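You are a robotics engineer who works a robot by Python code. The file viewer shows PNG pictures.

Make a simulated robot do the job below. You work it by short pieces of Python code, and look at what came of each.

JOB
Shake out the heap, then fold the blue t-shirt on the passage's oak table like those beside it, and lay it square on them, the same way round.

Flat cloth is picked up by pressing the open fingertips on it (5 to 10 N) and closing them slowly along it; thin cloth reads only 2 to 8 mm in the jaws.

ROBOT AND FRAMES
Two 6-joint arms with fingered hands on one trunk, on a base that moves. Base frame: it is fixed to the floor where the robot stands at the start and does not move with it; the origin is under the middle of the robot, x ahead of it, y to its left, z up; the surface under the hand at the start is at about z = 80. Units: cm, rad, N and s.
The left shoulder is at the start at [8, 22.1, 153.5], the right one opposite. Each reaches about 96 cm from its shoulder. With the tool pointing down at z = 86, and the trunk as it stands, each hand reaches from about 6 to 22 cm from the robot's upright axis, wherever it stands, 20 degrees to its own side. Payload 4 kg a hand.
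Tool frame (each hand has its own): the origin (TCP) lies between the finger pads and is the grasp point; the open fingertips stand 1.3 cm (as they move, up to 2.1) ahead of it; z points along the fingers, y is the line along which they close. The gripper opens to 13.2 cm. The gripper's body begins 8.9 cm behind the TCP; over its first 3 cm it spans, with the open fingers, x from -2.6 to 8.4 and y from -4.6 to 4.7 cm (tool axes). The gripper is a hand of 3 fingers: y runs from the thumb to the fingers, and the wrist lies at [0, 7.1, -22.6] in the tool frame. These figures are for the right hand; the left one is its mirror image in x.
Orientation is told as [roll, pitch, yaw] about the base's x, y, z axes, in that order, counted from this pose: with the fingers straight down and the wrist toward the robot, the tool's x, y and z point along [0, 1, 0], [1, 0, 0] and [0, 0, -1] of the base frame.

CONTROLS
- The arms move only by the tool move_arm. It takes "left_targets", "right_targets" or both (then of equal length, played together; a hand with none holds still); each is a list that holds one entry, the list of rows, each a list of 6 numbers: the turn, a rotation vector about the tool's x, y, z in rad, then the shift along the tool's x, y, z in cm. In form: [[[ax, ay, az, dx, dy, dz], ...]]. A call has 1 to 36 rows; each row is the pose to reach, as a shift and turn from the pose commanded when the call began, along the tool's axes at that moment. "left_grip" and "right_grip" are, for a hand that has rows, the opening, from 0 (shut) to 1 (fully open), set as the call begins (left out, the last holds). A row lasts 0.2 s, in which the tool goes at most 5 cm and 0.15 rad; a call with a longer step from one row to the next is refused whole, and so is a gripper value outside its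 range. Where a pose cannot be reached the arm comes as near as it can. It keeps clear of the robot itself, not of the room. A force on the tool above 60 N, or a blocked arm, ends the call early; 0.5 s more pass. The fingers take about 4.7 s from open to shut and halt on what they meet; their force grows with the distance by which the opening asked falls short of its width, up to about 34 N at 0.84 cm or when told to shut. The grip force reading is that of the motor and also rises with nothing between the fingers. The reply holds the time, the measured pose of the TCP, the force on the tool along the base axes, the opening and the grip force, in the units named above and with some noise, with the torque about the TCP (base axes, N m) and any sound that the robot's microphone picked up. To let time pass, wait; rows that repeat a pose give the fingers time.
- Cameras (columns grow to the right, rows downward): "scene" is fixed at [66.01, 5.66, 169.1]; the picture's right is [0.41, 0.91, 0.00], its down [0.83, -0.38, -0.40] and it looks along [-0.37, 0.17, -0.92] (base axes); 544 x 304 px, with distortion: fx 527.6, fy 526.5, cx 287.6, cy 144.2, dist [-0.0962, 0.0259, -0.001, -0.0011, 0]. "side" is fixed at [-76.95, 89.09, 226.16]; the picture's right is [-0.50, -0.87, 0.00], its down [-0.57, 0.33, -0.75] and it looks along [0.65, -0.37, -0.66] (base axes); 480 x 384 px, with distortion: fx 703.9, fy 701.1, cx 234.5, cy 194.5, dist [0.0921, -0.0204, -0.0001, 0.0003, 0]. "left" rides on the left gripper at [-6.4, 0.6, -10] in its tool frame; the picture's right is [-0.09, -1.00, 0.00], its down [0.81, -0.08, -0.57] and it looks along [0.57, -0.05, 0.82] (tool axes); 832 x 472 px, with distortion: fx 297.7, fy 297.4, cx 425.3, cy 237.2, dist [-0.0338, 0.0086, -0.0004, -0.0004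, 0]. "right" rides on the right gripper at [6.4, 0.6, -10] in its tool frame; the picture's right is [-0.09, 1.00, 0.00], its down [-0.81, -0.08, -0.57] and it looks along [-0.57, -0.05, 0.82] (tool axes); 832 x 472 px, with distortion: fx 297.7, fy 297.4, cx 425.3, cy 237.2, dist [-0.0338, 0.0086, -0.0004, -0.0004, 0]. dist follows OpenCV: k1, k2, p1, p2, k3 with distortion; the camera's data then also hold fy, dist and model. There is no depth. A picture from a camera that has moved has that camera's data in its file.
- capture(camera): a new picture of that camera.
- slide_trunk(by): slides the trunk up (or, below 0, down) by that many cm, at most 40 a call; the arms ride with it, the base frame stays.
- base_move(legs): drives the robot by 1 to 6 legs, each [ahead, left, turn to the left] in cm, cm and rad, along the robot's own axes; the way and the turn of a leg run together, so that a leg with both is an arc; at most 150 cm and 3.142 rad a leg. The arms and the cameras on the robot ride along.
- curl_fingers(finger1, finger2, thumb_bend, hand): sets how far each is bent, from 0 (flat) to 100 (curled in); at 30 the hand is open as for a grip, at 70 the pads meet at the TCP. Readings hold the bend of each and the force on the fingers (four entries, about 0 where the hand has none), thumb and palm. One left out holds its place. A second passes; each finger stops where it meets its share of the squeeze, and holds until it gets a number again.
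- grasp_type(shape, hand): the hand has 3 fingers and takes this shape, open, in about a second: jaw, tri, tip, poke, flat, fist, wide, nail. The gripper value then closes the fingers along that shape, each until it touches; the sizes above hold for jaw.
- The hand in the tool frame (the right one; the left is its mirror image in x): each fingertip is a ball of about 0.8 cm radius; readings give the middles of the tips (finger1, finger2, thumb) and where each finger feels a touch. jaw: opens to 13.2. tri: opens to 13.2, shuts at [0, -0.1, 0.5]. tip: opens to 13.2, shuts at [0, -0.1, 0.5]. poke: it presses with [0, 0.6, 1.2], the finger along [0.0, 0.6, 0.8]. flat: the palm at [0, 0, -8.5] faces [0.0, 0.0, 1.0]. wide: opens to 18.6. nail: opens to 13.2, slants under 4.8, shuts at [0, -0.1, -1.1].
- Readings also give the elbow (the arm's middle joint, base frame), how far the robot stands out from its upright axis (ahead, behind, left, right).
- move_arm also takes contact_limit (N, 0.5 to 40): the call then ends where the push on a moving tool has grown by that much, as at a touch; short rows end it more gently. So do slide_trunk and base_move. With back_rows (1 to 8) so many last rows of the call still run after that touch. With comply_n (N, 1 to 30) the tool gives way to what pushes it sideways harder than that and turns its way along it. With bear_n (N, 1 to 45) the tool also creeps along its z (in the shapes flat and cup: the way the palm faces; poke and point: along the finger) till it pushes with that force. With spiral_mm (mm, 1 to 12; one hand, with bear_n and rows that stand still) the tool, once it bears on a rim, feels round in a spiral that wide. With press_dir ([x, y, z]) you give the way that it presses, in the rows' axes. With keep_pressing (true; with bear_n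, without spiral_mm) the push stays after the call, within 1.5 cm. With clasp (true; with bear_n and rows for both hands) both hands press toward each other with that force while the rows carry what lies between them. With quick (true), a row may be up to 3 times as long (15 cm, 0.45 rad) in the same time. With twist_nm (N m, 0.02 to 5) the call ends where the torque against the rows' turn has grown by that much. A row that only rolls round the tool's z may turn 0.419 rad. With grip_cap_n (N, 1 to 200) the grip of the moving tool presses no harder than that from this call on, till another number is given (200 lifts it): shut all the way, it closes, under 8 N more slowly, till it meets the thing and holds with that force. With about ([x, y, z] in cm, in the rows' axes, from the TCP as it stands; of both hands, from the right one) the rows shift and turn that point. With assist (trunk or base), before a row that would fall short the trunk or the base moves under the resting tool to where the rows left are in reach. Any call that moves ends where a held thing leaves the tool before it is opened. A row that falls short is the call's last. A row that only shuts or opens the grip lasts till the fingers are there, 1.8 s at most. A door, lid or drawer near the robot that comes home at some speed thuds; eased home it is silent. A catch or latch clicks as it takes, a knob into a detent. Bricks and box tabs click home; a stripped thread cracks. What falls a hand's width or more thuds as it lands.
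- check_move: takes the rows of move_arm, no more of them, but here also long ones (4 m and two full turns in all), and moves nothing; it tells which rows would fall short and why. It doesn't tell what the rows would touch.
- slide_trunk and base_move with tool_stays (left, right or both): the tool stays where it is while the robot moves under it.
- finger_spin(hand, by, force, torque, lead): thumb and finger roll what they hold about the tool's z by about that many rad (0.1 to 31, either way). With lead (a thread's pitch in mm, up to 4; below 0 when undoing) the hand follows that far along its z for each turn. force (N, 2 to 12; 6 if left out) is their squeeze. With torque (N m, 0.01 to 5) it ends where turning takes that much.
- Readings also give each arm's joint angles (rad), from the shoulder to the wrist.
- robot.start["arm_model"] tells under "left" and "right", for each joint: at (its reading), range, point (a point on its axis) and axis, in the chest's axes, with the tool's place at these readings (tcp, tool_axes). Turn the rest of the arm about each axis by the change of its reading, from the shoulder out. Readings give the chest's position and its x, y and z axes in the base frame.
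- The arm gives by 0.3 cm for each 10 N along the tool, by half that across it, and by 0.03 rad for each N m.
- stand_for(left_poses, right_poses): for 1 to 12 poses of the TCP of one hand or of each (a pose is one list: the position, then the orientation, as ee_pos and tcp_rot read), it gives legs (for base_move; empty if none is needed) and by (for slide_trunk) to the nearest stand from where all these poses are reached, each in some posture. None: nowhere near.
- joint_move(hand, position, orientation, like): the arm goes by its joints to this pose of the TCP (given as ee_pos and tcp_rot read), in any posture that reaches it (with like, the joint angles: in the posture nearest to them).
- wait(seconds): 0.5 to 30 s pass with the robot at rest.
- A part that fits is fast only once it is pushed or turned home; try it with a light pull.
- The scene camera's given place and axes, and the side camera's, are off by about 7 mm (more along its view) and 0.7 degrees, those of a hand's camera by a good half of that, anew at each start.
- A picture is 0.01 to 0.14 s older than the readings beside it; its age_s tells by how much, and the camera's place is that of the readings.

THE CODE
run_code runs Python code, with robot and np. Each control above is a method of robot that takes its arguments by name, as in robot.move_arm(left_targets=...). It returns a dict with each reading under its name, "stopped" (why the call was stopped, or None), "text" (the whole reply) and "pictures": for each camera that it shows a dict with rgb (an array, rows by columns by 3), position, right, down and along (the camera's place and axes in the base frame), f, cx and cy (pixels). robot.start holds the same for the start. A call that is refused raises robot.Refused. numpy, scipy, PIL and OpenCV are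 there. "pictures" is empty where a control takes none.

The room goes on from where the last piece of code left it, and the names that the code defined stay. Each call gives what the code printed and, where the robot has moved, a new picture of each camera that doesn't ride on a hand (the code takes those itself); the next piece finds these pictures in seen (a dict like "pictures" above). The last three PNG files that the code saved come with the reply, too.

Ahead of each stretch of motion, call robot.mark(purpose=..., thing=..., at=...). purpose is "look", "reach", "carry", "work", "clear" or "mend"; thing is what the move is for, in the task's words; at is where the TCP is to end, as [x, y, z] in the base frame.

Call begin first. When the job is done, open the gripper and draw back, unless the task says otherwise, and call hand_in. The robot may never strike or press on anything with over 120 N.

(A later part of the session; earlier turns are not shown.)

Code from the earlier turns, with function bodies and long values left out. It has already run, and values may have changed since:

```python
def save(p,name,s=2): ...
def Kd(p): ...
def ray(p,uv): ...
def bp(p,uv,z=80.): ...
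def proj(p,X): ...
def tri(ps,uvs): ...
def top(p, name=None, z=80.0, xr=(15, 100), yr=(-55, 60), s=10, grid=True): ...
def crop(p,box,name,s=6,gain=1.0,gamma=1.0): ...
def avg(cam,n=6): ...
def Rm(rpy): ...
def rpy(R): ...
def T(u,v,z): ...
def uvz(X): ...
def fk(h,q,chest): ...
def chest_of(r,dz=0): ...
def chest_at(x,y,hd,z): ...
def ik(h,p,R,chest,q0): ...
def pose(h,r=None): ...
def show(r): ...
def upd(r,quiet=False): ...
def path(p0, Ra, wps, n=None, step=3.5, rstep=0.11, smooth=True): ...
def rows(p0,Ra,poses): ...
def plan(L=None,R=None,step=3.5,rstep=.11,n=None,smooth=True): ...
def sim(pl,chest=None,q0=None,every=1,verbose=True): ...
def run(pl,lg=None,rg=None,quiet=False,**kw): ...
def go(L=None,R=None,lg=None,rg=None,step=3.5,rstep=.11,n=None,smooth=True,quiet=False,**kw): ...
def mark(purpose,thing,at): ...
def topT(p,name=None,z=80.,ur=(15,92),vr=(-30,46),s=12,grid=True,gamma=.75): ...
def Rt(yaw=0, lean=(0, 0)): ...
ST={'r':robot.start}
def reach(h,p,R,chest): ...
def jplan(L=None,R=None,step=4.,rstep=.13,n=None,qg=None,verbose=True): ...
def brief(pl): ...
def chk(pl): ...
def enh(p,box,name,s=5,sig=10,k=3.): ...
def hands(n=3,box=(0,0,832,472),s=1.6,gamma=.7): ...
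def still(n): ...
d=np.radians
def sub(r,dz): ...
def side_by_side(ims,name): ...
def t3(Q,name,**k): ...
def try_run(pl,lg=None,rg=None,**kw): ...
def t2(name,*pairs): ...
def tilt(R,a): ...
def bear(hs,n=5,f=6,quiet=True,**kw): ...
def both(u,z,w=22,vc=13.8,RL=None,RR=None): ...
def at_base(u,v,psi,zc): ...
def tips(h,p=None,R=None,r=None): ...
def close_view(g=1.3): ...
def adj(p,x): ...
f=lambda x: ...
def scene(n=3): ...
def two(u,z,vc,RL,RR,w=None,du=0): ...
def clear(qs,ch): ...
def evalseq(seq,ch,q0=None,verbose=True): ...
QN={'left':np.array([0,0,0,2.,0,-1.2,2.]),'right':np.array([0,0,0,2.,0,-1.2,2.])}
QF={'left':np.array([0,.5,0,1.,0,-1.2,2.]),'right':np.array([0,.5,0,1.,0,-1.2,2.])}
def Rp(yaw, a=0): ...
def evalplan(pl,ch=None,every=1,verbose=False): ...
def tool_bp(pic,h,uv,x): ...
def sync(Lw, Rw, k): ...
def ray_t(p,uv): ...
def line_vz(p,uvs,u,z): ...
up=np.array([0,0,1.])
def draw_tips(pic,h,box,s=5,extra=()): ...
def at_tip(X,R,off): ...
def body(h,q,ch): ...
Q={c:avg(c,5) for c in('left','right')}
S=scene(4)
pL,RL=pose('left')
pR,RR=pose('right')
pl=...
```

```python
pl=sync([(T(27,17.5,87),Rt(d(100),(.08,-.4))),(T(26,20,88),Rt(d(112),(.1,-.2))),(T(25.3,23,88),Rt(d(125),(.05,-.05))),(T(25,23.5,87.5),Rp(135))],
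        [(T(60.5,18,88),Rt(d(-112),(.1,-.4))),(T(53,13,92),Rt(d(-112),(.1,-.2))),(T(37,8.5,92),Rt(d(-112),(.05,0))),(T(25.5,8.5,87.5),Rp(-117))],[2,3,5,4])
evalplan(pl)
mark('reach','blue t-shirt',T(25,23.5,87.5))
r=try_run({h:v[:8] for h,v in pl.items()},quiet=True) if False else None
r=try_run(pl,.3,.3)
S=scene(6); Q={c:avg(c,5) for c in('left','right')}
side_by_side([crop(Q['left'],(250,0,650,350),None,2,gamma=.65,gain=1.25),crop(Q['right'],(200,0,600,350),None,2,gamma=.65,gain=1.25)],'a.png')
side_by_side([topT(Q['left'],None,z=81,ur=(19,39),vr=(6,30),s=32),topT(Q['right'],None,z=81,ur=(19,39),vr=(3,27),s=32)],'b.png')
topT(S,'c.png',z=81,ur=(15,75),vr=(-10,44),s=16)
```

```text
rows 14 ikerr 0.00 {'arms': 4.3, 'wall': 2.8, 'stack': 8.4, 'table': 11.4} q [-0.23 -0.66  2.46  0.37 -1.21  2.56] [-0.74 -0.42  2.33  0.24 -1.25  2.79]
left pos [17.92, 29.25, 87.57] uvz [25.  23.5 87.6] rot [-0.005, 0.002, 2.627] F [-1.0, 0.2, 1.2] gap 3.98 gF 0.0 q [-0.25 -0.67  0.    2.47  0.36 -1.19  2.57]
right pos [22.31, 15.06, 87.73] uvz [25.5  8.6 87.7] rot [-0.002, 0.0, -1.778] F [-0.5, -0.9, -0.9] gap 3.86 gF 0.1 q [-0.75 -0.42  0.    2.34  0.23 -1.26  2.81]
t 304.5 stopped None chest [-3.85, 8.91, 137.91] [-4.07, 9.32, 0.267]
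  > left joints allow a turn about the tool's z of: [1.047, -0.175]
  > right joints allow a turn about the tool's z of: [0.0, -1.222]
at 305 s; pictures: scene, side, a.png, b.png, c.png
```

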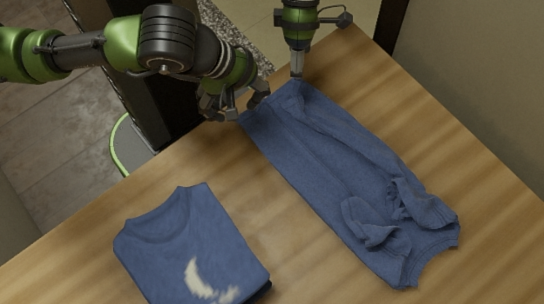

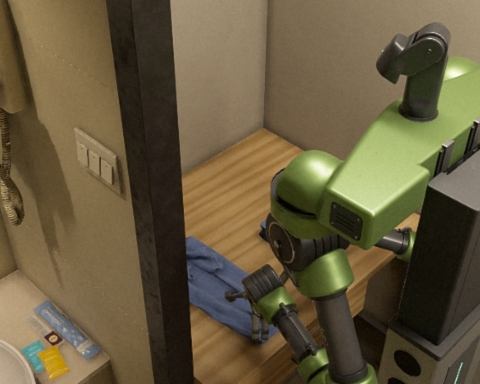

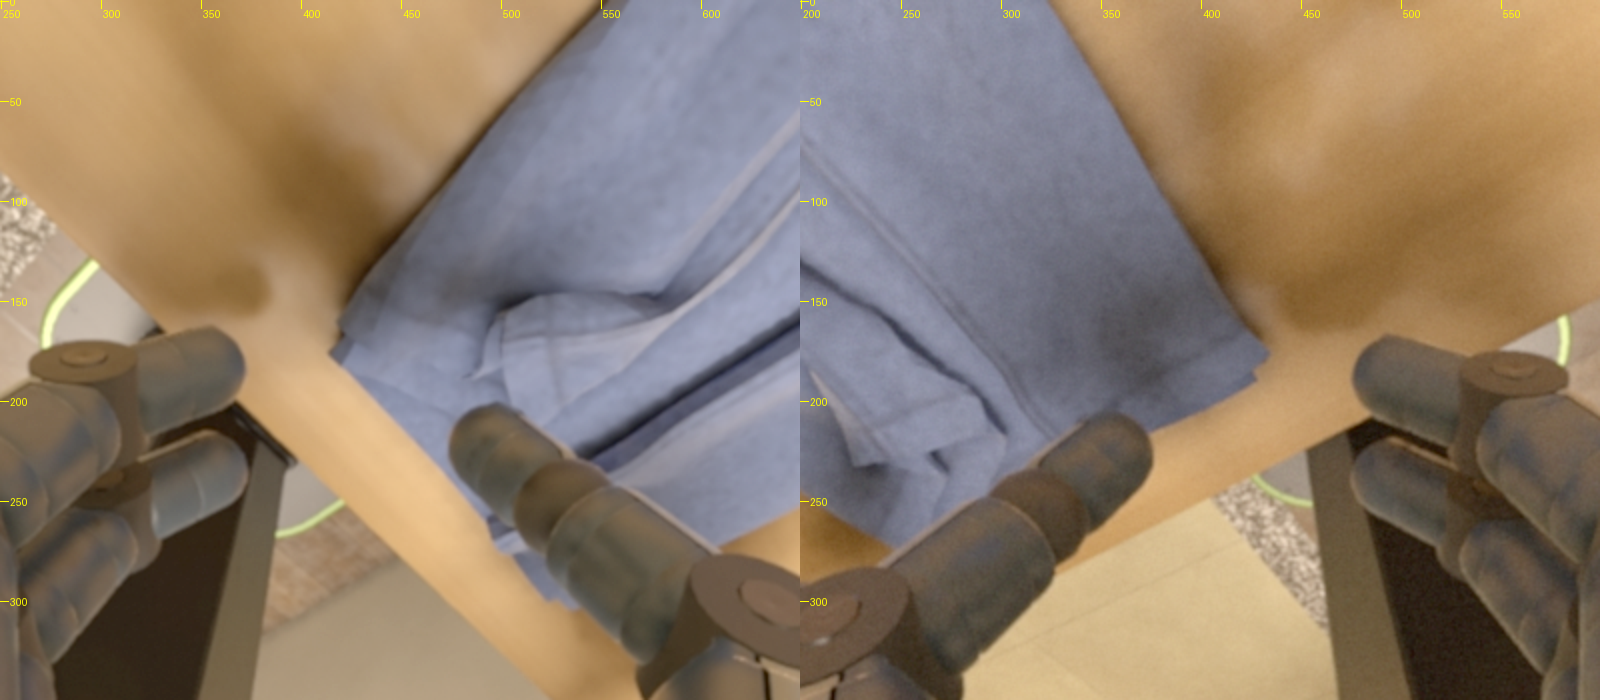

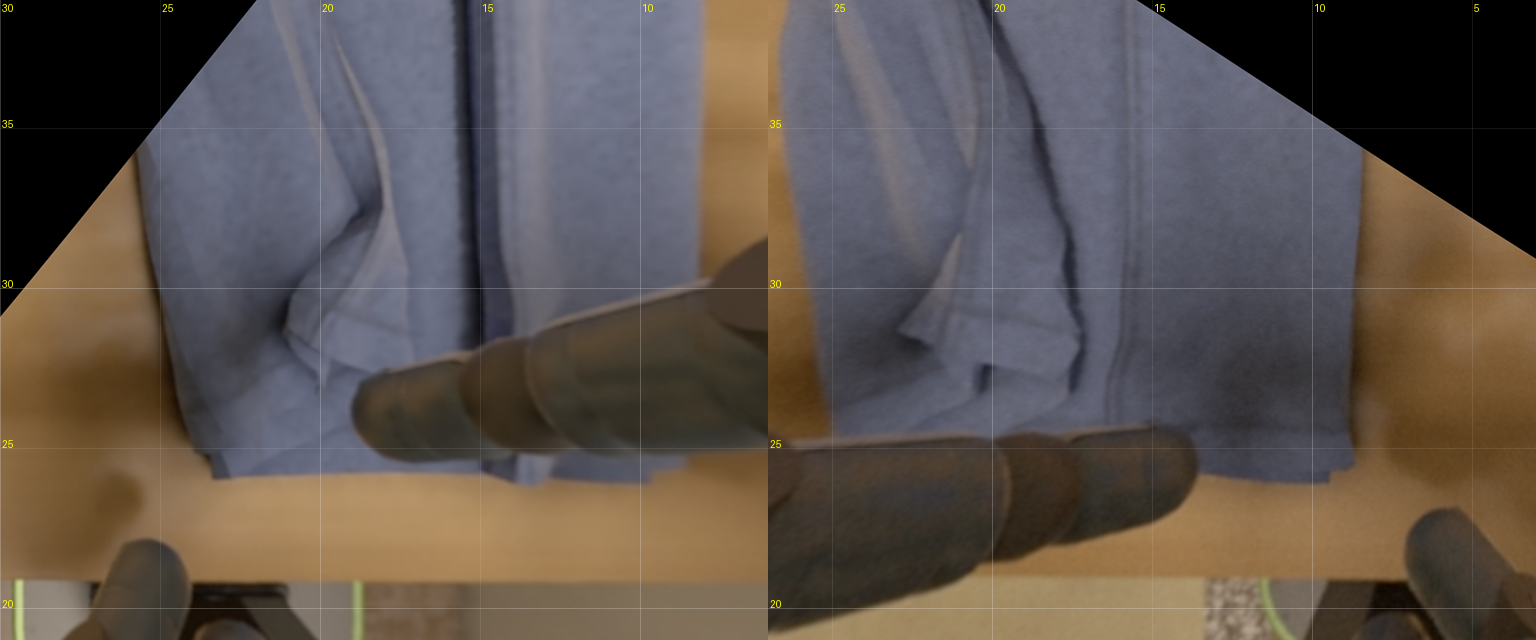

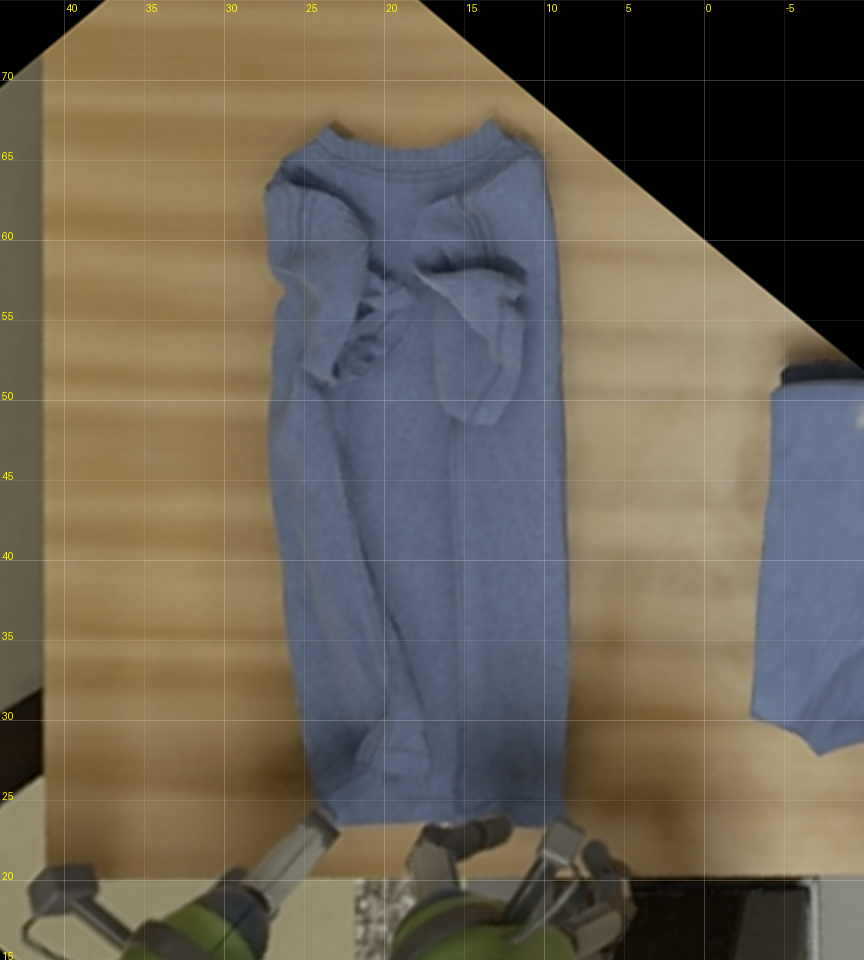

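```python
for ub,vb,zc in[(-7,14,138),(-9,14,136),(-7,13,138),(-5.5,14,138)]:
  for yl,yr in[(150,-138),(155,-143)]:
    print(ub,vb,zc,yl,yr); ch2=at_base(ub,vb,0,zc)
    seq=[{'left':(T(24.5,22,81.6),Rp(yl)),'right':(T(24.5,10.5,81.6),Rp(yr))},
         {'left':(T(44,23,99),Rp(yl)),'right':(T(44,11.7,99),Rp(yr))},
         {'left':(T(63.5,24,84),Rt(d(yl),(-.15,0))),'right':(T(63.5,12.8,84),Rt(d(yr),(-.15,0)))}]
    evalseq(seq,ch2,{'left':QN['left'],'right':QN['left']})
```

```text
-7 14 138 150 -138
{'l': 1.33, 'r': 0.35} {'arms': 3.5, 'wall': 10.4, 'stack': 7.9, 'table': 8.7} [-0.45 -0.48  2.19  0.13 -1.01  3.  ] [-0.62 -0.4   2.14  0.1  -1.05  3.  ]
{'l': 0.0, 'r': 0.0} {'arms': 2.1, 'wall': 5.6, 'stack': 15.0, 'table': 16.5} [-0.25  0.18  2.11  0.18 -1.61  2.94] [-0.38  0.24  2.03  0.23 -1.6   2.87]
{'l': 0.0, 'r': 0.0} {'arms': 2.0, 'wall': 2.4, 'stack': 13.2, 'table': 11.1} [-0.14  0.69  0.86  0.3  -1.06  2.7 ] [-0.26  0.81  0.63  0.4  -0.98  2.56]
-7 14 138 155 -143
{'l': 2.54, 'r': 1.64} {'arms': 5.4, 'wall': 9.3, 'stack': 6.9, 'table': 8.7} [-0.4  -0.49  2.19  0.16 -1.    3.  ] [-0.58 -0.41  2.14  0.13 -1.04  3.  ]
{'l': 0.22, 'r': 0.0} {'arms': 2.2, 'wall': 5.9, 'stack': 15.1, 'table': 16.5} [-0.26  0.17  2.12  0.12 -1.6   3.  ] [-0.39  0.23  2.04  0.16 -1.59  2.95]
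{'l': 0.0, 'r': 0.0} {'arms': 2.0, 'wall': 2.7, 'stack': 13.3, 'table': 11.1} [-0.15  0.68  0.88  0.24 -1.04  2.81] [-0.27  0.8   0.66  0.33 -0.97  2.68]
-9 14 136 150 -138
{'l': 1.01, 'r': 0.0} {'arms': 3.0, 'wall': 10.6, 'stack': 8.0, 'table': 8.8} [-0.43 -0.42  2.21  0.12 -1.09  3.  ] [-0.59 -0.35  2.16  0.1  -1.13  2.99]
{'l': 0.0, 'r': 0.0} {'arms': 2.1, 'wall': 5.7, 'stack': 14.2, 'table': 15.2} [-0.23  0.25  2.08  0.19 -1.65  2.93] [-0.36  0.31  1.99  0.24 -1.64  2.87]
{'l': 0.0, 'r': 0.0} {'arms': 2.0, 'wall': 2.7, 'stack': 13.2, 'table': 11.1} [-0.13  0.77  0.78  0.3  -1.05  2.7 ] [-0.25  0.92  0.48  0.41 -0.95  2.53]
-9 14 136 155 -143
{'l': 2.29, 'r': 1.23} {'arms': 4.8, 'wall': 9.6, 'stack': 7.2, 'table': 8.7} [-0.38 -0.43  2.21  0.15 -1.08  3.  ] [-0.56 -0.35  2.16  0.12 -1.12  3.  ]
{'l': 0.12, 'r': 0.0} {'arms': 2.1, 'wall': 6.0, 'stack': 14.3, 'table': 15.2} [-0.25  0.25  2.08  0.12 -1.64  3.  ] [-0.37  0.3   2.    0.17 -1.63  2.94]
{'l': 0.0, 'r': 0.0} {'arms': 2.0, 'wall': 2.9, 'stack': 13.3, 'table': 11.1} [-0.14  0.76  0.8   0.24 -1.04  2.81] [-0.26  0.89  0.53  0.34 -0.94  2.65]
-7 13 138 150 -138
{'l': 0.86, 'r': 0.75} {'arms': 3.4, 'wall': 10.7, 'stack': 7.7, 'table': 8.8} [-0.43 -0.49  2.2   0.11 -1.01  3.  ] [-0.63 -0.38  2.13  0.11 -1.05  3.  ]
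{'l': 0.0, 'r': 0.0} {'arms': 2.1, 'wall': 6.0, 'stack': 15.0, 'table': 16.5} [-0.22  0.17  2.12  0.19 -1.62  2.92] [-0.4   0.24  2.02  0.21 -1.59  2.89]
{'l': 0.0, 'r': 0.0} {'arms': 2.0, 'wall': 3.1, 'stack': 13.2, 'table': 11.1} [-0.12  0.68  0.87  0.31 -1.07  2.69] [-0.27  0.83  0.6   0.4  -0.96  2.57]
-7 13 138 155 -143
{'l': 2.07, 'r': 2.05} {'arms': 5.3, 'wall': 9.6, 'stack': 6.7, 'table': 8.7} [-0.38 -0.5   2.2   0.15 -1.    3.  ] [-0.59 -0.39  2.13  0.14 -1.04  3.  ]
{'l': 0.0, 'r': 0.0} {'arms': 2.1, 'wall': 6.3, 'stack': 15.1, 'table': 16.5} [-0.24  0.17  2.12  0.13 -1.61  2.99] [-0.41  0.24  2.02  0.15 -1.58  2.96]
{'l': 0.0, 'r': 0.0} {'arms': 2.0, 'wall': 3.3, 'stack': 13.3, 'table': 11.1} [-0.13  0.67  0.89  0.24 -1.05  2.79] [-0.28  0.81  0.63  0.33 -0.95  2.69]
-5.5 14 138 150 -138
{'l': 1.64, 'r': 0.77} {'arms': 4.1, 'wall': 10.0, 'stack': 7.7, 'table': 8.7} [-0.46 -0.52  2.21  0.14 -0.99  3.  ] [-0.64 -0.43  2.16  0.11 -1.04  3.  ]
{'l': 0.0, 'r': 0.0} {'arms': 2.1, 'wall': 5.4, 'stack': 14.6, 'table': 16.0} [-0.26  0.14  2.16  0.17 -1.62  2.95] [-0.39  0.2   2.07  0.22 -1.61  2.88]
{'l': 0.0, 'r': 0.0} {'arms': 2.0, 'wall': 2.3, 'stack': 13.2, 'table': 11.1} [-0.14  0.63  0.97  0.29 -1.1   2.72] [-0.27  0.73  0.78  0.38 -1.04  2.6 ]
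-5.5 14 138 155 -143
{'l': 2.81, 'r': 2.03} {'arms': 5.8, 'wall': 9.0, 'stack': 6.7, 'table': 8.6} [-0.41 -0.53  2.21  0.17 -0.98  3.  ] [-0.59 -0.44  2.16  0.14 -1.02  3.  ]
{'l': 0.4, 'r': 0.0} {'arms': 2.2, 'wall': 5.6, 'stack': 14.7, 'table': 16.0} [-0.27  0.14  2.16  0.12 -1.61  3.  ] [-0.41  0.2   2.08  0.15 -1.6   2.96]
{'l': 0.0, 'r': 0.0} {'arms': 2.0, 'wall': 2.5, 'stack': 13.3, 'table': 11.1} [-0.15  0.62  0.98  0.23 -1.08  2.83] [-0.28  0.72  0.8   0.32 -1.02  2.71]
at 305 s; pictures: none, as the robot has not moved
```

```python
RLh=tilt(Rp(144),.03); RRh=tilt(Rp(-119),.03)
ch=chest_of(ST['r'])
evalseq([{'left':(T(24.5,22.6,81.8),RLh),'right':(T(25.2,9.3,81.8),RRh)},{'left':(T(24.5,22.1,81.8),RLh),'right':(T(25.2,10.1,81.8),RRh)}],ch)
pl=sync([(T(24.5,22.6,84.5),RLh),(T(24.5,22.6,82.1),RLh)],[(T(25.2,9.3,84.5),RRh),(T(25.2,9.3,82.1),RRh)],[2,2])
mark('reach','blue t-shirt',T(24.5,22.6,81.7))
r=try_run(pl,.27,.27); print(tips('left'),tips('right'))
Q=close_view()
```

```text
{'l': 0.0, 'r': 0.0} {'arms': 3.6, 'wall': 10.8, 'stack': 7.1, 'table': 9.0} [-0.36 -0.7   2.3   0.23 -0.91  2.79] [-0.78 -0.45  2.18  0.22 -1.03  2.81]
{'l': 0.0, 'r': 0.0} {'arms': 2.3, 'wall': 11.2, 'stack': 7.8, 'table': 9.0} [-0.39 -0.7   2.3   0.2  -0.9   2.83] [-0.8  -0.44  2.17  0.2  -1.03  2.85]
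left pos [17.63, 28.21, 82.07] uvz [24.4 22.6 82.1] rot [0.005, 0.026, 2.775] F [-1.4, 0.8, 1.6] gap 3.58 gF 0.0 q [-0.37 -0.71  0.    2.32  0.22 -0.91  2.81]
right pos [21.82, 15.61, 82.05] uvz [25.2  9.3 82. ] rot [0.0, 0.024, -1.808] F [-0.4, -0.3, 0.0] gap 3.39 gF 0.0 q [-0.79 -0.46  0.    2.19  0.21 -1.04  2.83]
t 305.9 stopped None chest [-3.87, 8.92, 137.91] [-4.07, 9.32, 0.267]
  > left joints allow a turn about the tool's z of: [1.571, 0.0]
  > right joints allow a turn about the tool's z of: [0.0, -1.571]
[[23.1 25.1 81.6]
 [21.7 23.1 81.5]
 [26.6 20.9 81.7]] [[25.   6.5 81.4]
 [22.9  7.7 81.4]
 [26.5 11.7 81.7]]
at 306 s; pictures: scene, side, a.png
```

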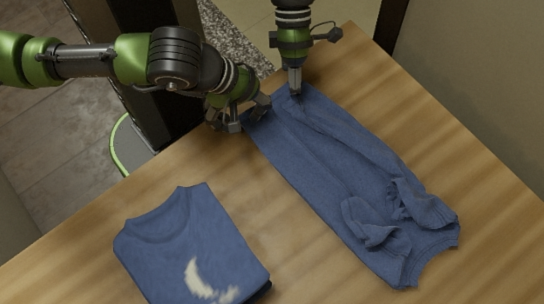

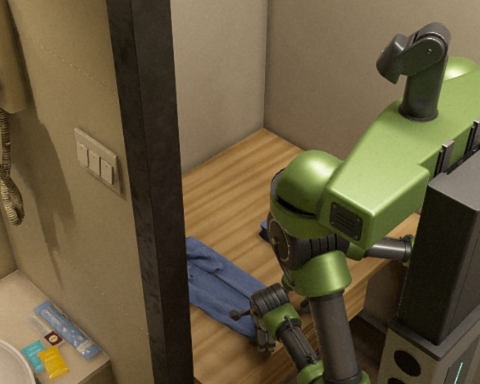

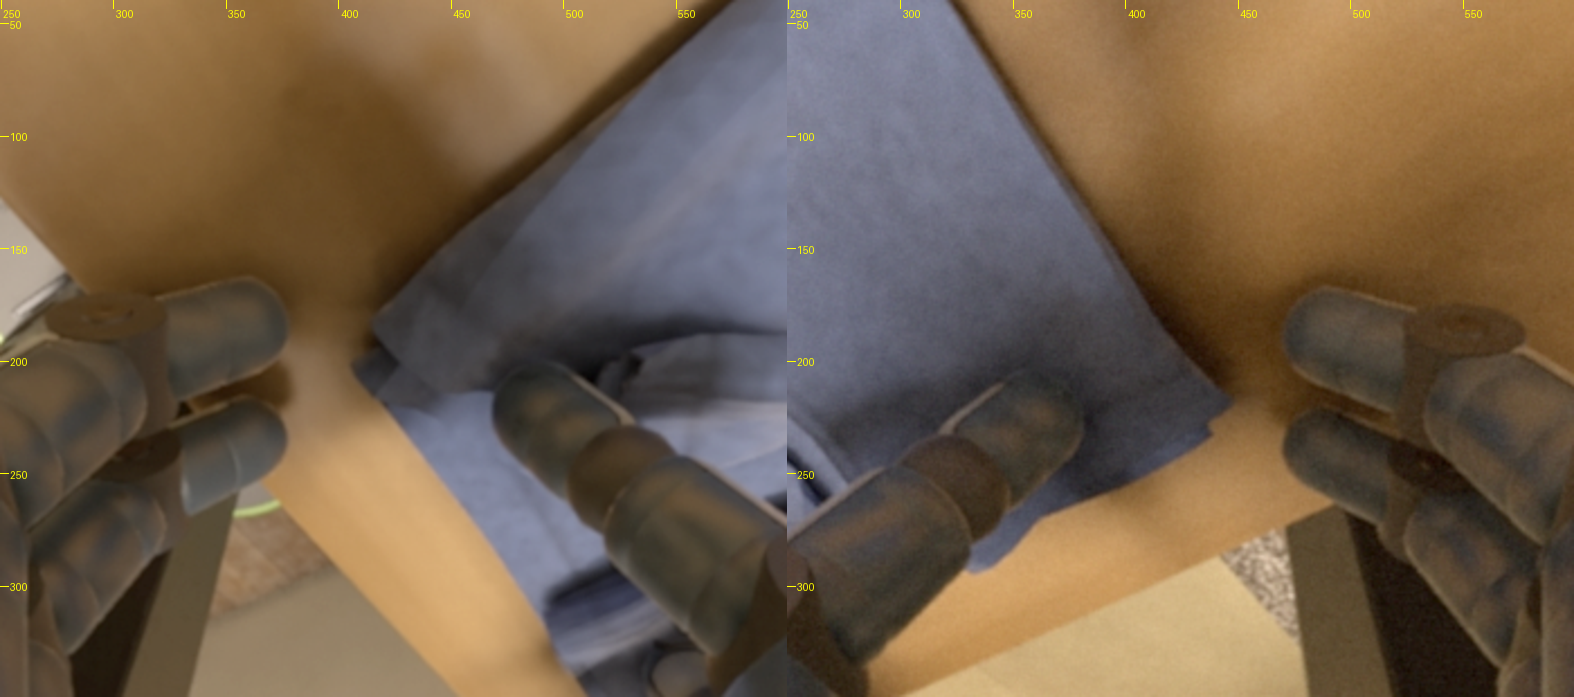

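```python
bear(['left','right'],6,6,quiet=False)
pL,RL=pose('left');pR,RR=pose('right')
Vv=T(0,1,0)-T(0,0,0); Uu=T(1,0,0)-T(0,0,0)
pl={'left':[(pL-Vv*.5*i/6,RL) for i in range(1,7)],'right':[(pR+Vv*.8*i/6,RR) for i in range(1,7)]}
r=run(pl,0,0,bear_n=6)
if min(r['left_grasp_force'],r['right_grasp_force'])<10: r=upd(robot.move_arm(left_targets=still(2),right_targets=still(2)))
S=scene(4); Q=close_view()
topT(S,'b.png',z=81,ur=(15,75),vr=(-10,44),s=16)
```

```text
left pos [17.62, 28.23, 81.71] uvz [24.4 22.6 81.7] rot [0.005, 0.026, 2.775] F [-1.3, 0.4, 3.0] gap 3.58 gF 0.1 q [-0.37 -0.71  0.    2.31  0.23 -0.9   2.8 ]
right pos [21.83, 15.66, 81.61] uvz [25.2  9.3 81.6] rot [0.0, 0.031, -1.808] F [-0.3, -0.9, 5.8] gap 3.47 gF 0.1 q [-0.79 -0.46  0.    2.18  0.21 -1.02  2.82]
t 307.6 stopped None chest [-3.9, 8.9, 137.92] [-4.07, 9.32, 0.267]
  > left joints allow a turn about the tool's z of: [1.571, 0.0]
  > right joints allow a turn about the tool's z of: [0.0, -1.571]
left pos [17.81, 27.75, 81.73] uvz [24.5 22.1 81.7] rot [0.005, 0.03, 2.777] F [-0.2, 0.0, 6.1] gap 0.0 gF 13.4 q [-0.4  -0.71  0.    2.31  0.2  -0.9   2.84]
right pos [21.63, 16.43, 81.57] uvz [25.2 10.1 81.6] rot [0.002, 0.03, -1.808] F [0.6, 0.3, 3.2] gap 0.53 gF 18.1 q [-0.82 -0.45  0.    2.17  0.19 -1.02  2.86]
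t 309.5 stopped None chest [-3.89, 8.9, 137.91] [-4.07, 9.32, 0.267]
  > left joints allow a turn about the tool's z of: [1.571, 0.0]
  > right joints allow a turn about the tool's z of: [0.0, -1.571]
at 310 s; pictures: scene, side, a.png, b.png
```

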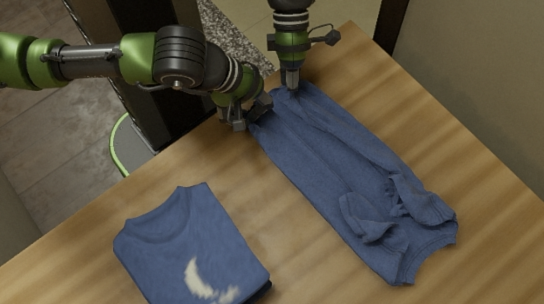

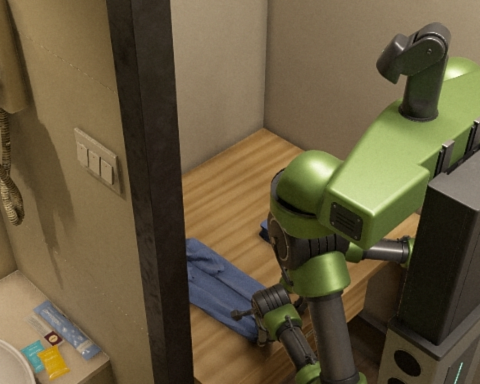

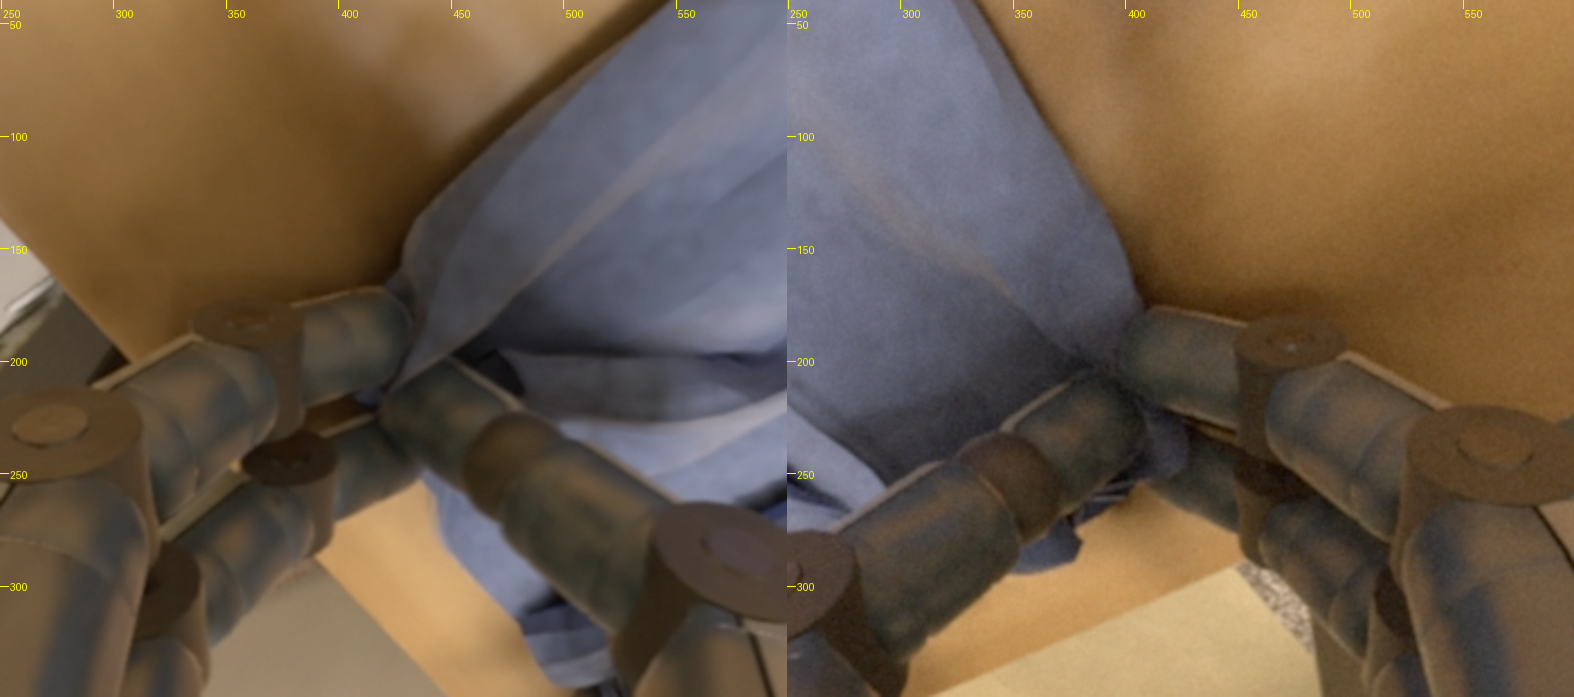

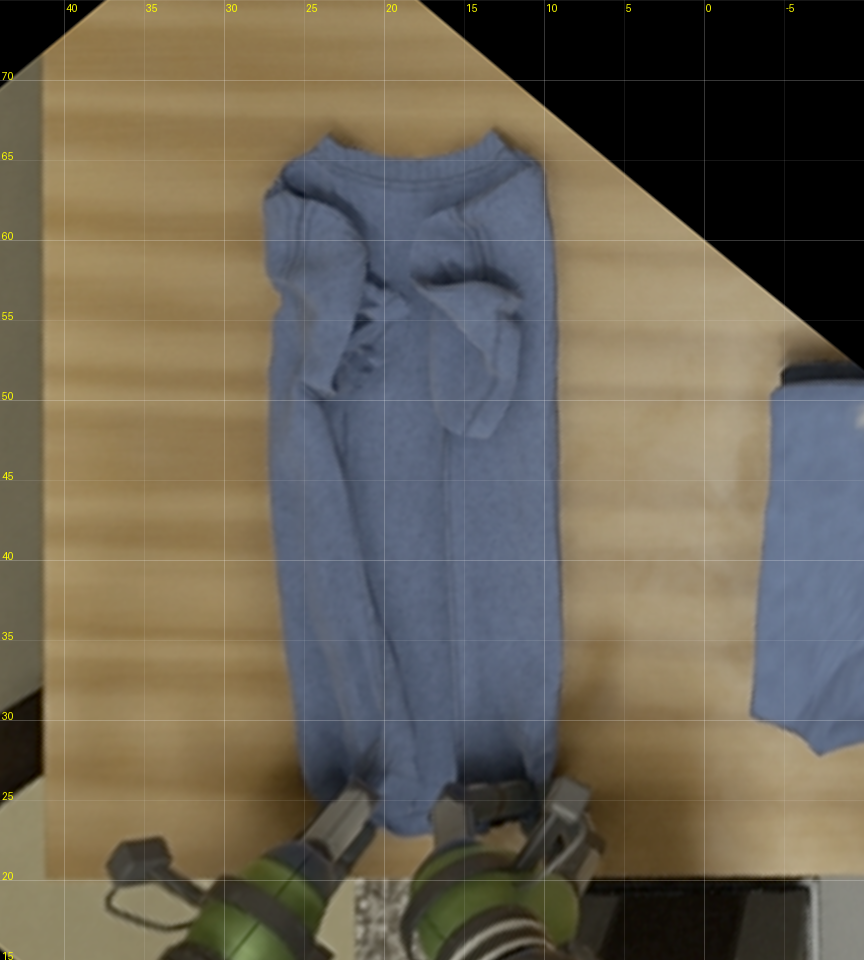

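```python
def hf(u,z,dv,ln,yl=144,yr=-122): return (T(u-.3,22.1+dv,z),Rt(d(yl),(ln,0))),(T(u+.3,10.1+dv,z),Rt(d(yr),(ln,0)))
W_=[hf(26.8,89,.1,.05),hf(33,96,.3,.05),hf(43,99.6,.5,0),hf(53,97.3,.8,-.1,144,-128),hf(60,91,1,-.2,144,-134)]
pl=sync([w[0] for w in W_],[w[1] for w in W_],[3,3,4,4,4])
evalplan(pl)
evalseq([dict(zip(('left','right'),hf(64,84.5,1,ln,144,-138))) for ln in(-.2,-.3,-.4)],ch,QF)
mark('work','blue t-shirt',T(64,17,84.5))
r=try_run(pl)
S=scene(5); Q=hands(4,s=1.2)
topT(S,'c.png',z=81,ur=(15,75),vr=(-10,44),s=16)
```

```text
rows 18 ikerr 0.00 {'arms': 2.2, 'wall': 4.8, 'stack': 8.2, 'table': 11.3} q [-0.09  0.44  1.49  0.36 -1.51  2.69] [-0.33  0.55  1.3   0.36 -1.4   2.74]
{'l': 0.0, 'r': 0.0} {'arms': 2.8, 'wall': 4.7, 'stack': 12.8, 'table': 11.5} [-0.08  0.53  1.15  0.37 -1.28  2.6 ] [-0.31  0.67  0.92  0.35 -1.14  2.7 ]
{'l': 0.0, 'r': 0.0} {'arms': 2.8, 'wall': 4.7, 'stack': 13.2, 'table': 11.2} [-0.08  0.61  1.02  0.38 -1.32  2.61] [-0.3   0.77  0.73  0.38 -1.15  2.69]
{'l': 0.0, 'r': 0.0} {'arms': 2.8, 'wall': 4.6, 'stack': 13.6, 'table': 10.8} [-0.08  0.7   0.84  0.38 -1.34  2.62] [-0.29  0.93  0.4   0.43 -1.1   2.65]
left pos [51.49, 38.09, 90.78] uvz [59.7 23.2 90.8] rot [0.117, -0.164, 2.773] F [-1.1, 0.8, 0.9] gap 0.0 gF 18.0 q [-0.09  0.42  0.    1.53  0.35 -1.52  2.7 ]
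right pos [55.32, 26.53, 90.62] uvz [60.4 11.  90.6] rot [-0.145, -0.141, -2.065] F [-0.1, -0.7, -0.5] gap 0.36 gF 18.2 q [-0.33  0.53  0.    1.34  0.35 -1.41  2.75]
t 315.0 stopped None chest [-3.49, 9.05, 137.91] [-4.07, 9.32, 0.267]
  > left joints allow a turn about the tool's z of: [1.047, -0.175]
  > right joints allow a turn about the tool's z of: [0.175, -1.745]
at 315 s; pictures: scene, side, a.png, b.png, c.png
```

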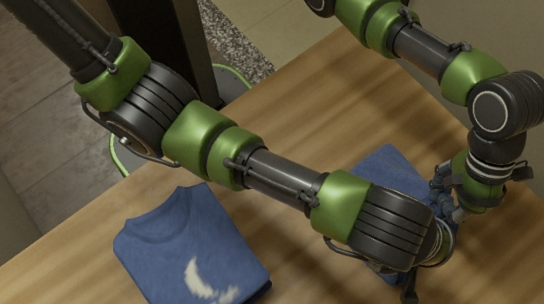

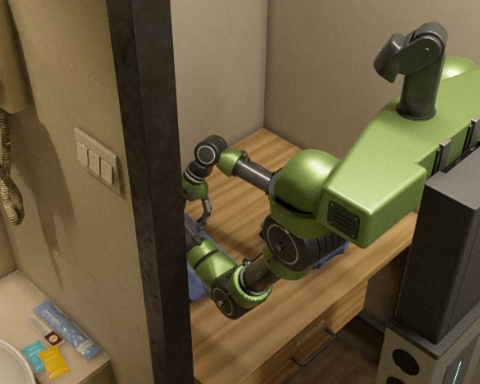

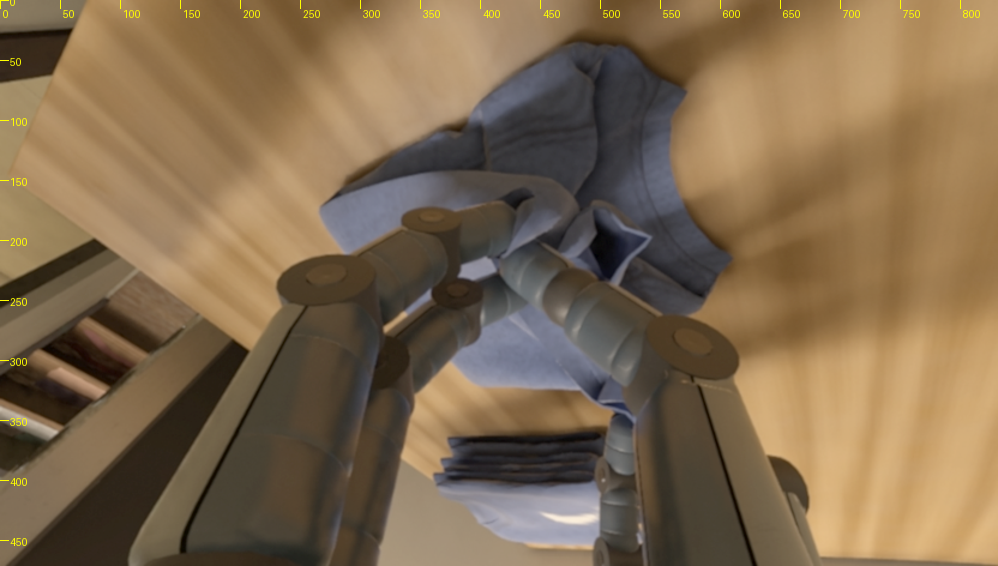

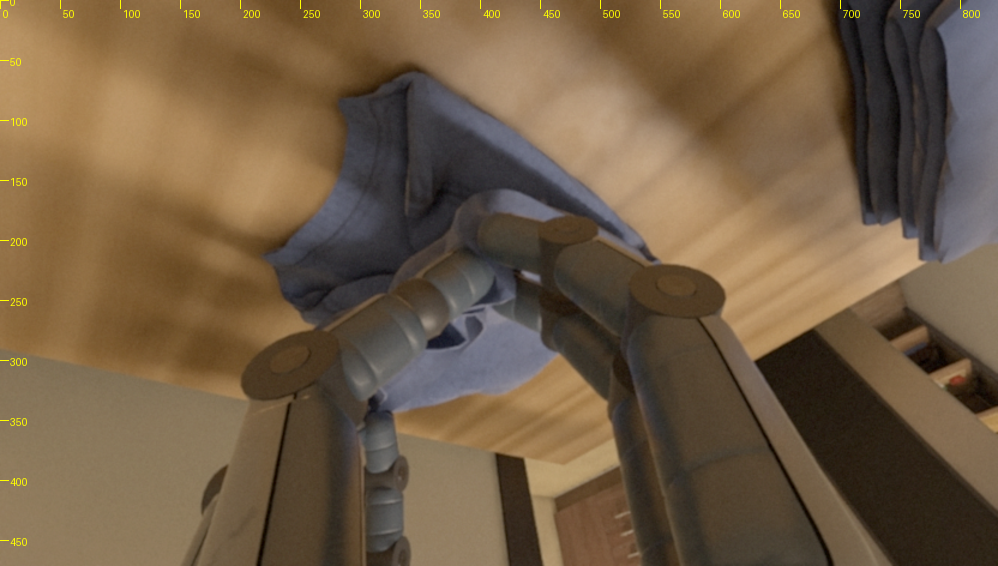

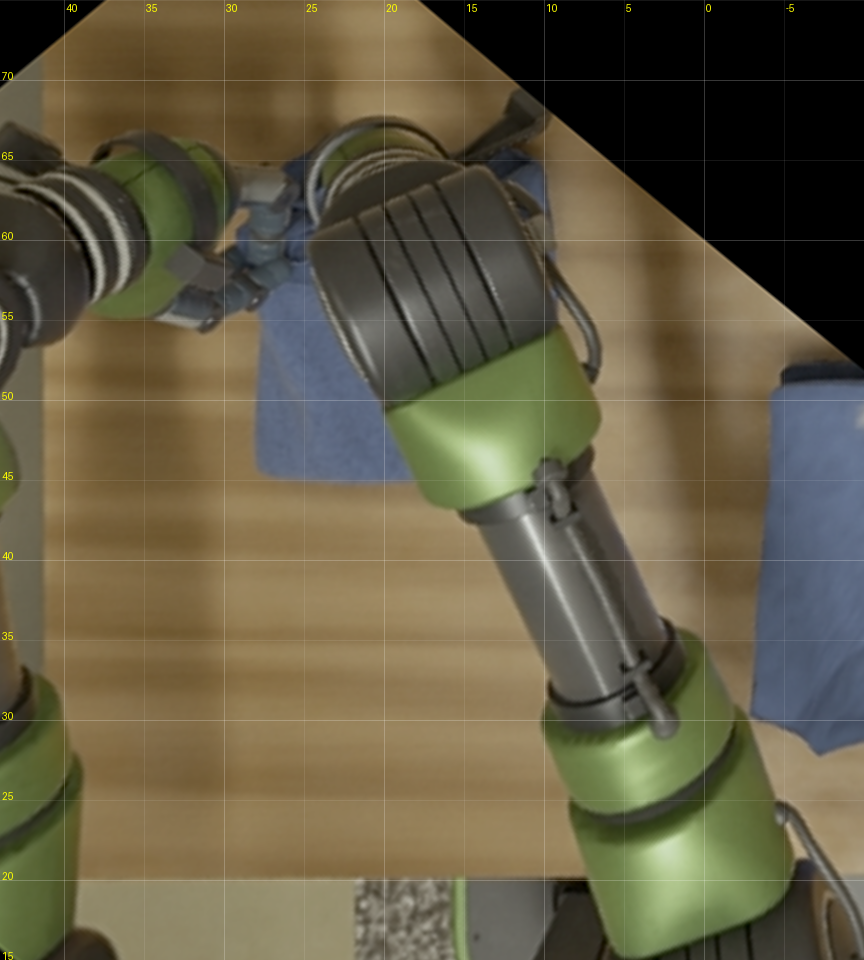

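```python
nl=t3(Q,'neck L',left=(572,77),right=(220,214)); nr=t3(Q,'neck R',left=(609,215),right=(283,82))
t3(Q,'sh R',left=(580,258),right=(345,60)); t3(Q,'sh L',left=(500,38),right=(247,257))
for z in(81,82,83): print(z,[uvz(x) for x in bp(Q['left'],[(267,172)],z)],[uvz(x) for x in bp(S,[(388,144),(352,171)],z)])
side_by_side([topT(Q['left'],None,z=81,ur=(42,72),vr=(5,33),s=26),topT(Q['right'],None,z=81,ur=(42,72),vr=(5,33),s=26)],'a.png')
```

```text
neck L [67.  23.1 81.7] [0.03, 0.03]
neck R [67.1 12.9 81.2] [0.09, 0.09]
sh R [64.7  9.8 81.5] [0.46, 0.46]
sh L [64.2 26.5 81.5] [0.21, 0.21]
81 [array([44.9, 27.1, 81. ])] [array([45.6, 27.5, 81. ]), array([45.4, 18.8, 81. ])]
82 [array([46. , 27.2, 82. ])] [array([45.9, 27.1, 82. ]), array([45.6, 18.4, 82. ])]
83 [array([47. , 27.3, 83. ])] [array([46.1, 26.6, 83. ]), array([45.8, 18.1, 83. ])]
at 315 s; pictures: a.png
```

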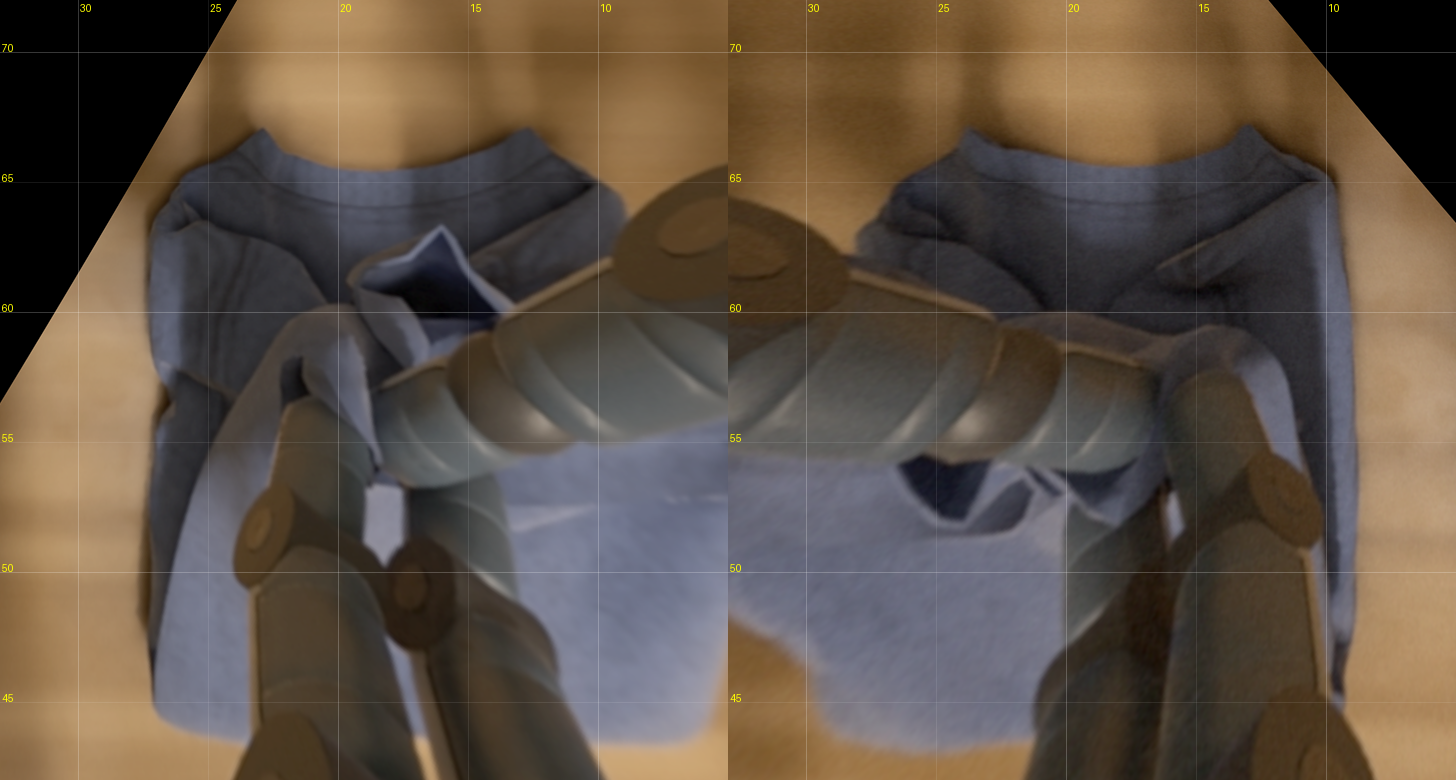

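```python
W_=[hf(62.7,87.3,1.1,-.28,144,-136),hf(63.8,84.2,1.1,-.35,144,-138)]
pl=sync([w[0] for w in W_],[w[1] for w in W_],[2,3])
evalplan(pl)
r=try_run(pl)
S=scene(5); Q=hands(4,s=1.2)
topT(S,'c.png',z=82,ur=(35,75),vr=(-10,44),s=16)
```

```text
rows 5 ikerr 0.00 {'arms': 2.8, 'wall': 4.6, 'stack': 13.2, 'table': 10.7} q [-0.08  0.64  0.97  0.38 -1.35  2.62] [-0.3   0.81  0.65  0.4  -1.16  2.69]
left pos [55.18, 39.16, 84.16] uvz [63.6 23.2 84.2] rot [0.213, -0.283, 2.751] F [-0.5, 0.2, 1.7] gap 0.0 gF 17.9 q [-0.08  0.62  0.    1.    0.38 -1.36  2.63]
right pos [58.85, 27.7, 84.2] uvz [64.1 11.2 84.2] rot [-0.246, -0.255, -2.105] F [-0.4, 0.3, 0.9] gap 0.36 gF 18.0 q [-0.3   0.77  0.    0.72  0.4  -1.19  2.7 ]
t 317.2 stopped None chest [-3.42, 9.07, 137.91] [-4.07, 9.32, 0.267]
  > left joints allow a turn about the tool's z of: [0.873, -0.349]
  > right joints allow a turn about the tool's z of: [0.175, -0.349]
at 317 s; pictures: scene, side, a.png, b.png, c.png
```

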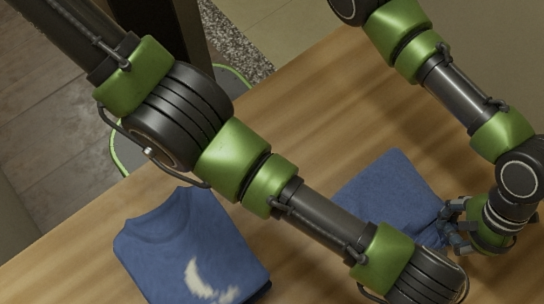

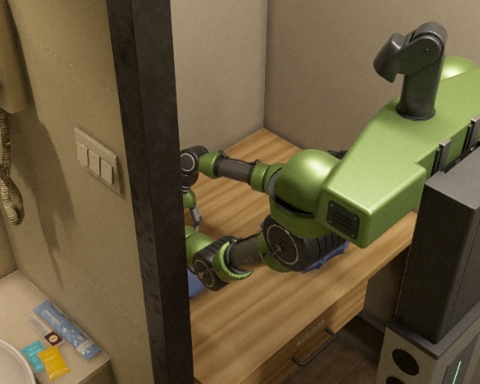

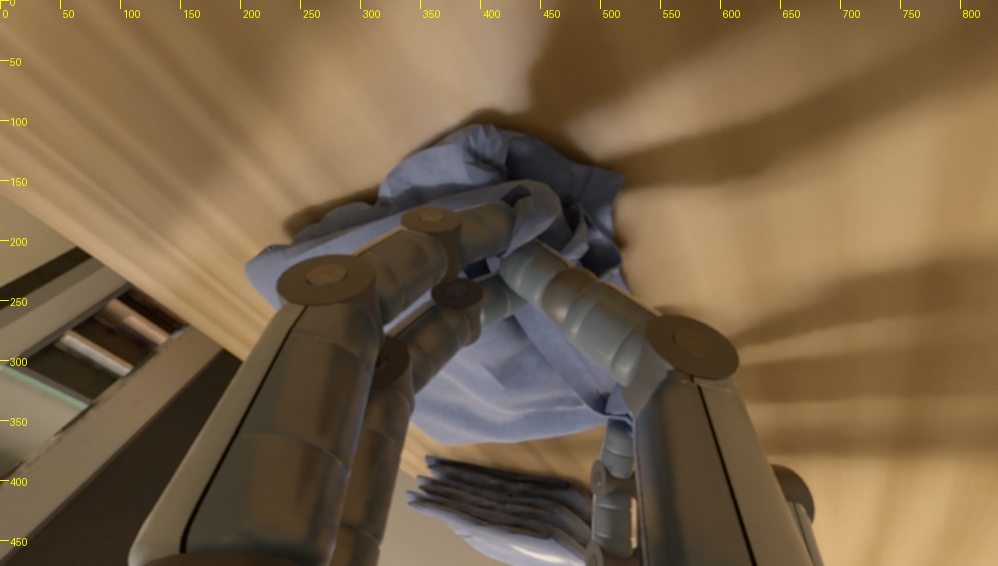

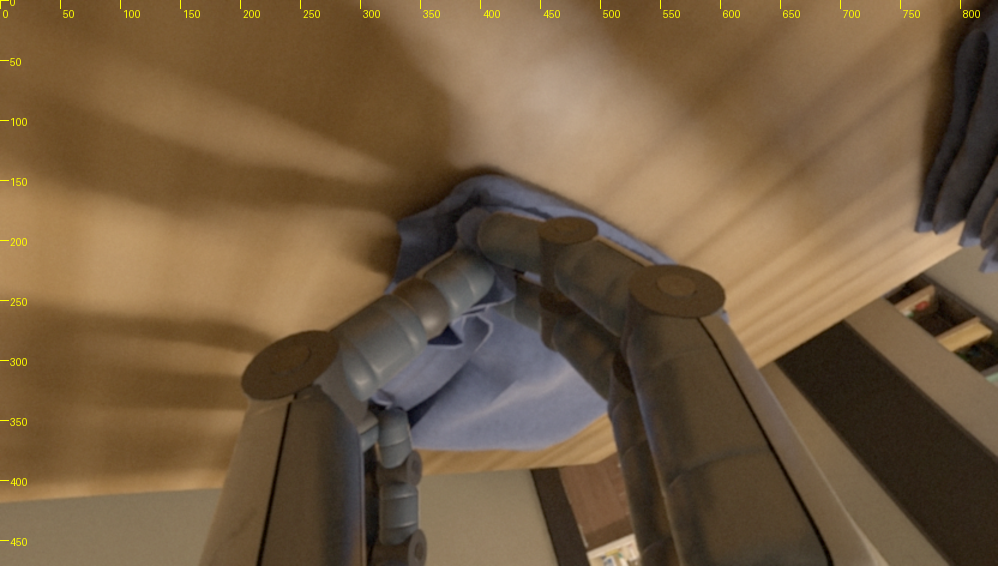

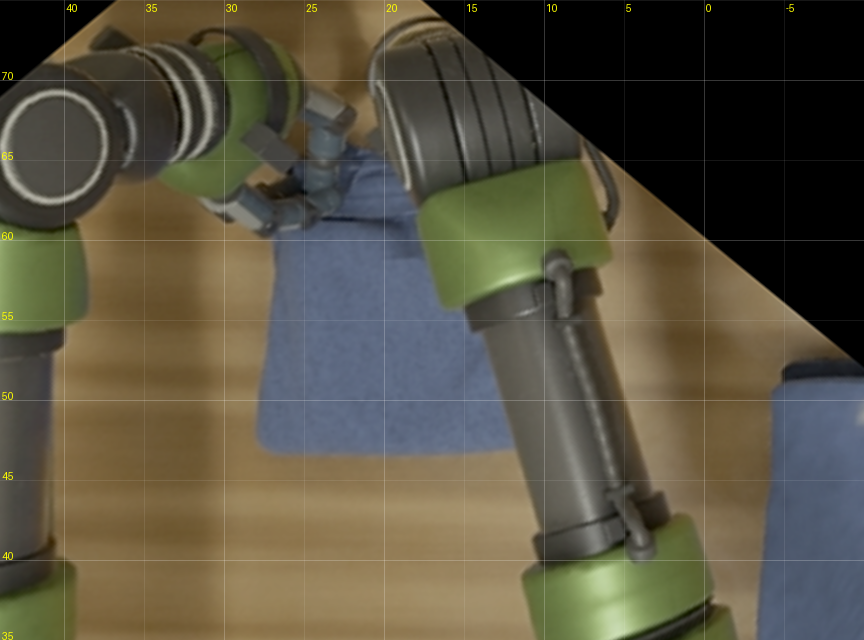

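```python
for h in ('left','right'):
    p,R=pose(h); print(h,np.round(uvz(p),2))
print(ST['r']['text'][:2500])
close_view()
```

```text
left [63.6 23.2 84.2]
right [64.1 11.2 84.2]
time_s: 317.2
left_ee_pos: [55.18, 39.16, 84.16]
left_tcp_rot: [0.213, -0.283, 2.751]
left_force: [-0.5, 0.2, 1.7]
left_wrist_torque: [-0.01, -0.12, 0.0]
left_finger_gap: 0.0
left_grasp_force: 17.9
left_shape: jaw
left_bend: [71.0, 74.0, 71.0]
left_finger forces: [0.0, 0.0, 0.0, 0.0, 0.0, 0.0]
left_fingertips: [[-1.23, 0.46, 0.52], [1.17, -0.21, 0.49], [0.02, -0.65, 0.26]]
left_joint angles: [-0.079, 0.62, 0.0, 1.002, 0.375, -1.361, 2.628]
left_elbow: [22.3, 37.1, 109.61]
right_ee_pos: [58.85, 27.7, 84.2]
right_tcp_rot: [-0.246, -0.255, -2.105]
right_force: [-0.4, 0.3, 0.9]
right_wrist_torque: [0.0, -0.07, 0.04]
right_finger_gap: 0.36
right_grasp_force: 18.0
right_shape: jaw
right_bend: [74.0, 73.0, 65.0]
right_finger forces: [0.1, 0.1, 0.0, 0.0, 0.0, 0.1]
right_fingertips: [[1.12, -0.06, 0.27], [-1.27, -0.11, 0.39], [-0.06, -1.55, 0.24]]
right_joint angles: [-0.298, 0.773, 0.0, 0.724, 0.401, -1.19, 2.697]
right_elbow: [34.1, 5.3, 113.7]
left joints allow a turn about the tool's z of: [0.873, -0.349]
right joints allow a turn about the tool's z of: [0.175, -0.349]
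trunk travel left (down, up): [-63.2, 20.8]
robot x, y, heading: [-4.07, 9.32, 0.267]
stands out: [76.0, 29.0, 30.0, 31.0]
chest position: [-3.42, 9.07, 137.91]
chest axes: [[0.9635, 0.2678, -0.0035], [-0.2678, 0.9635, -0.0004], [0.0033, 0.0013, 1.0]]
at 317 s; pictures: a.png
```

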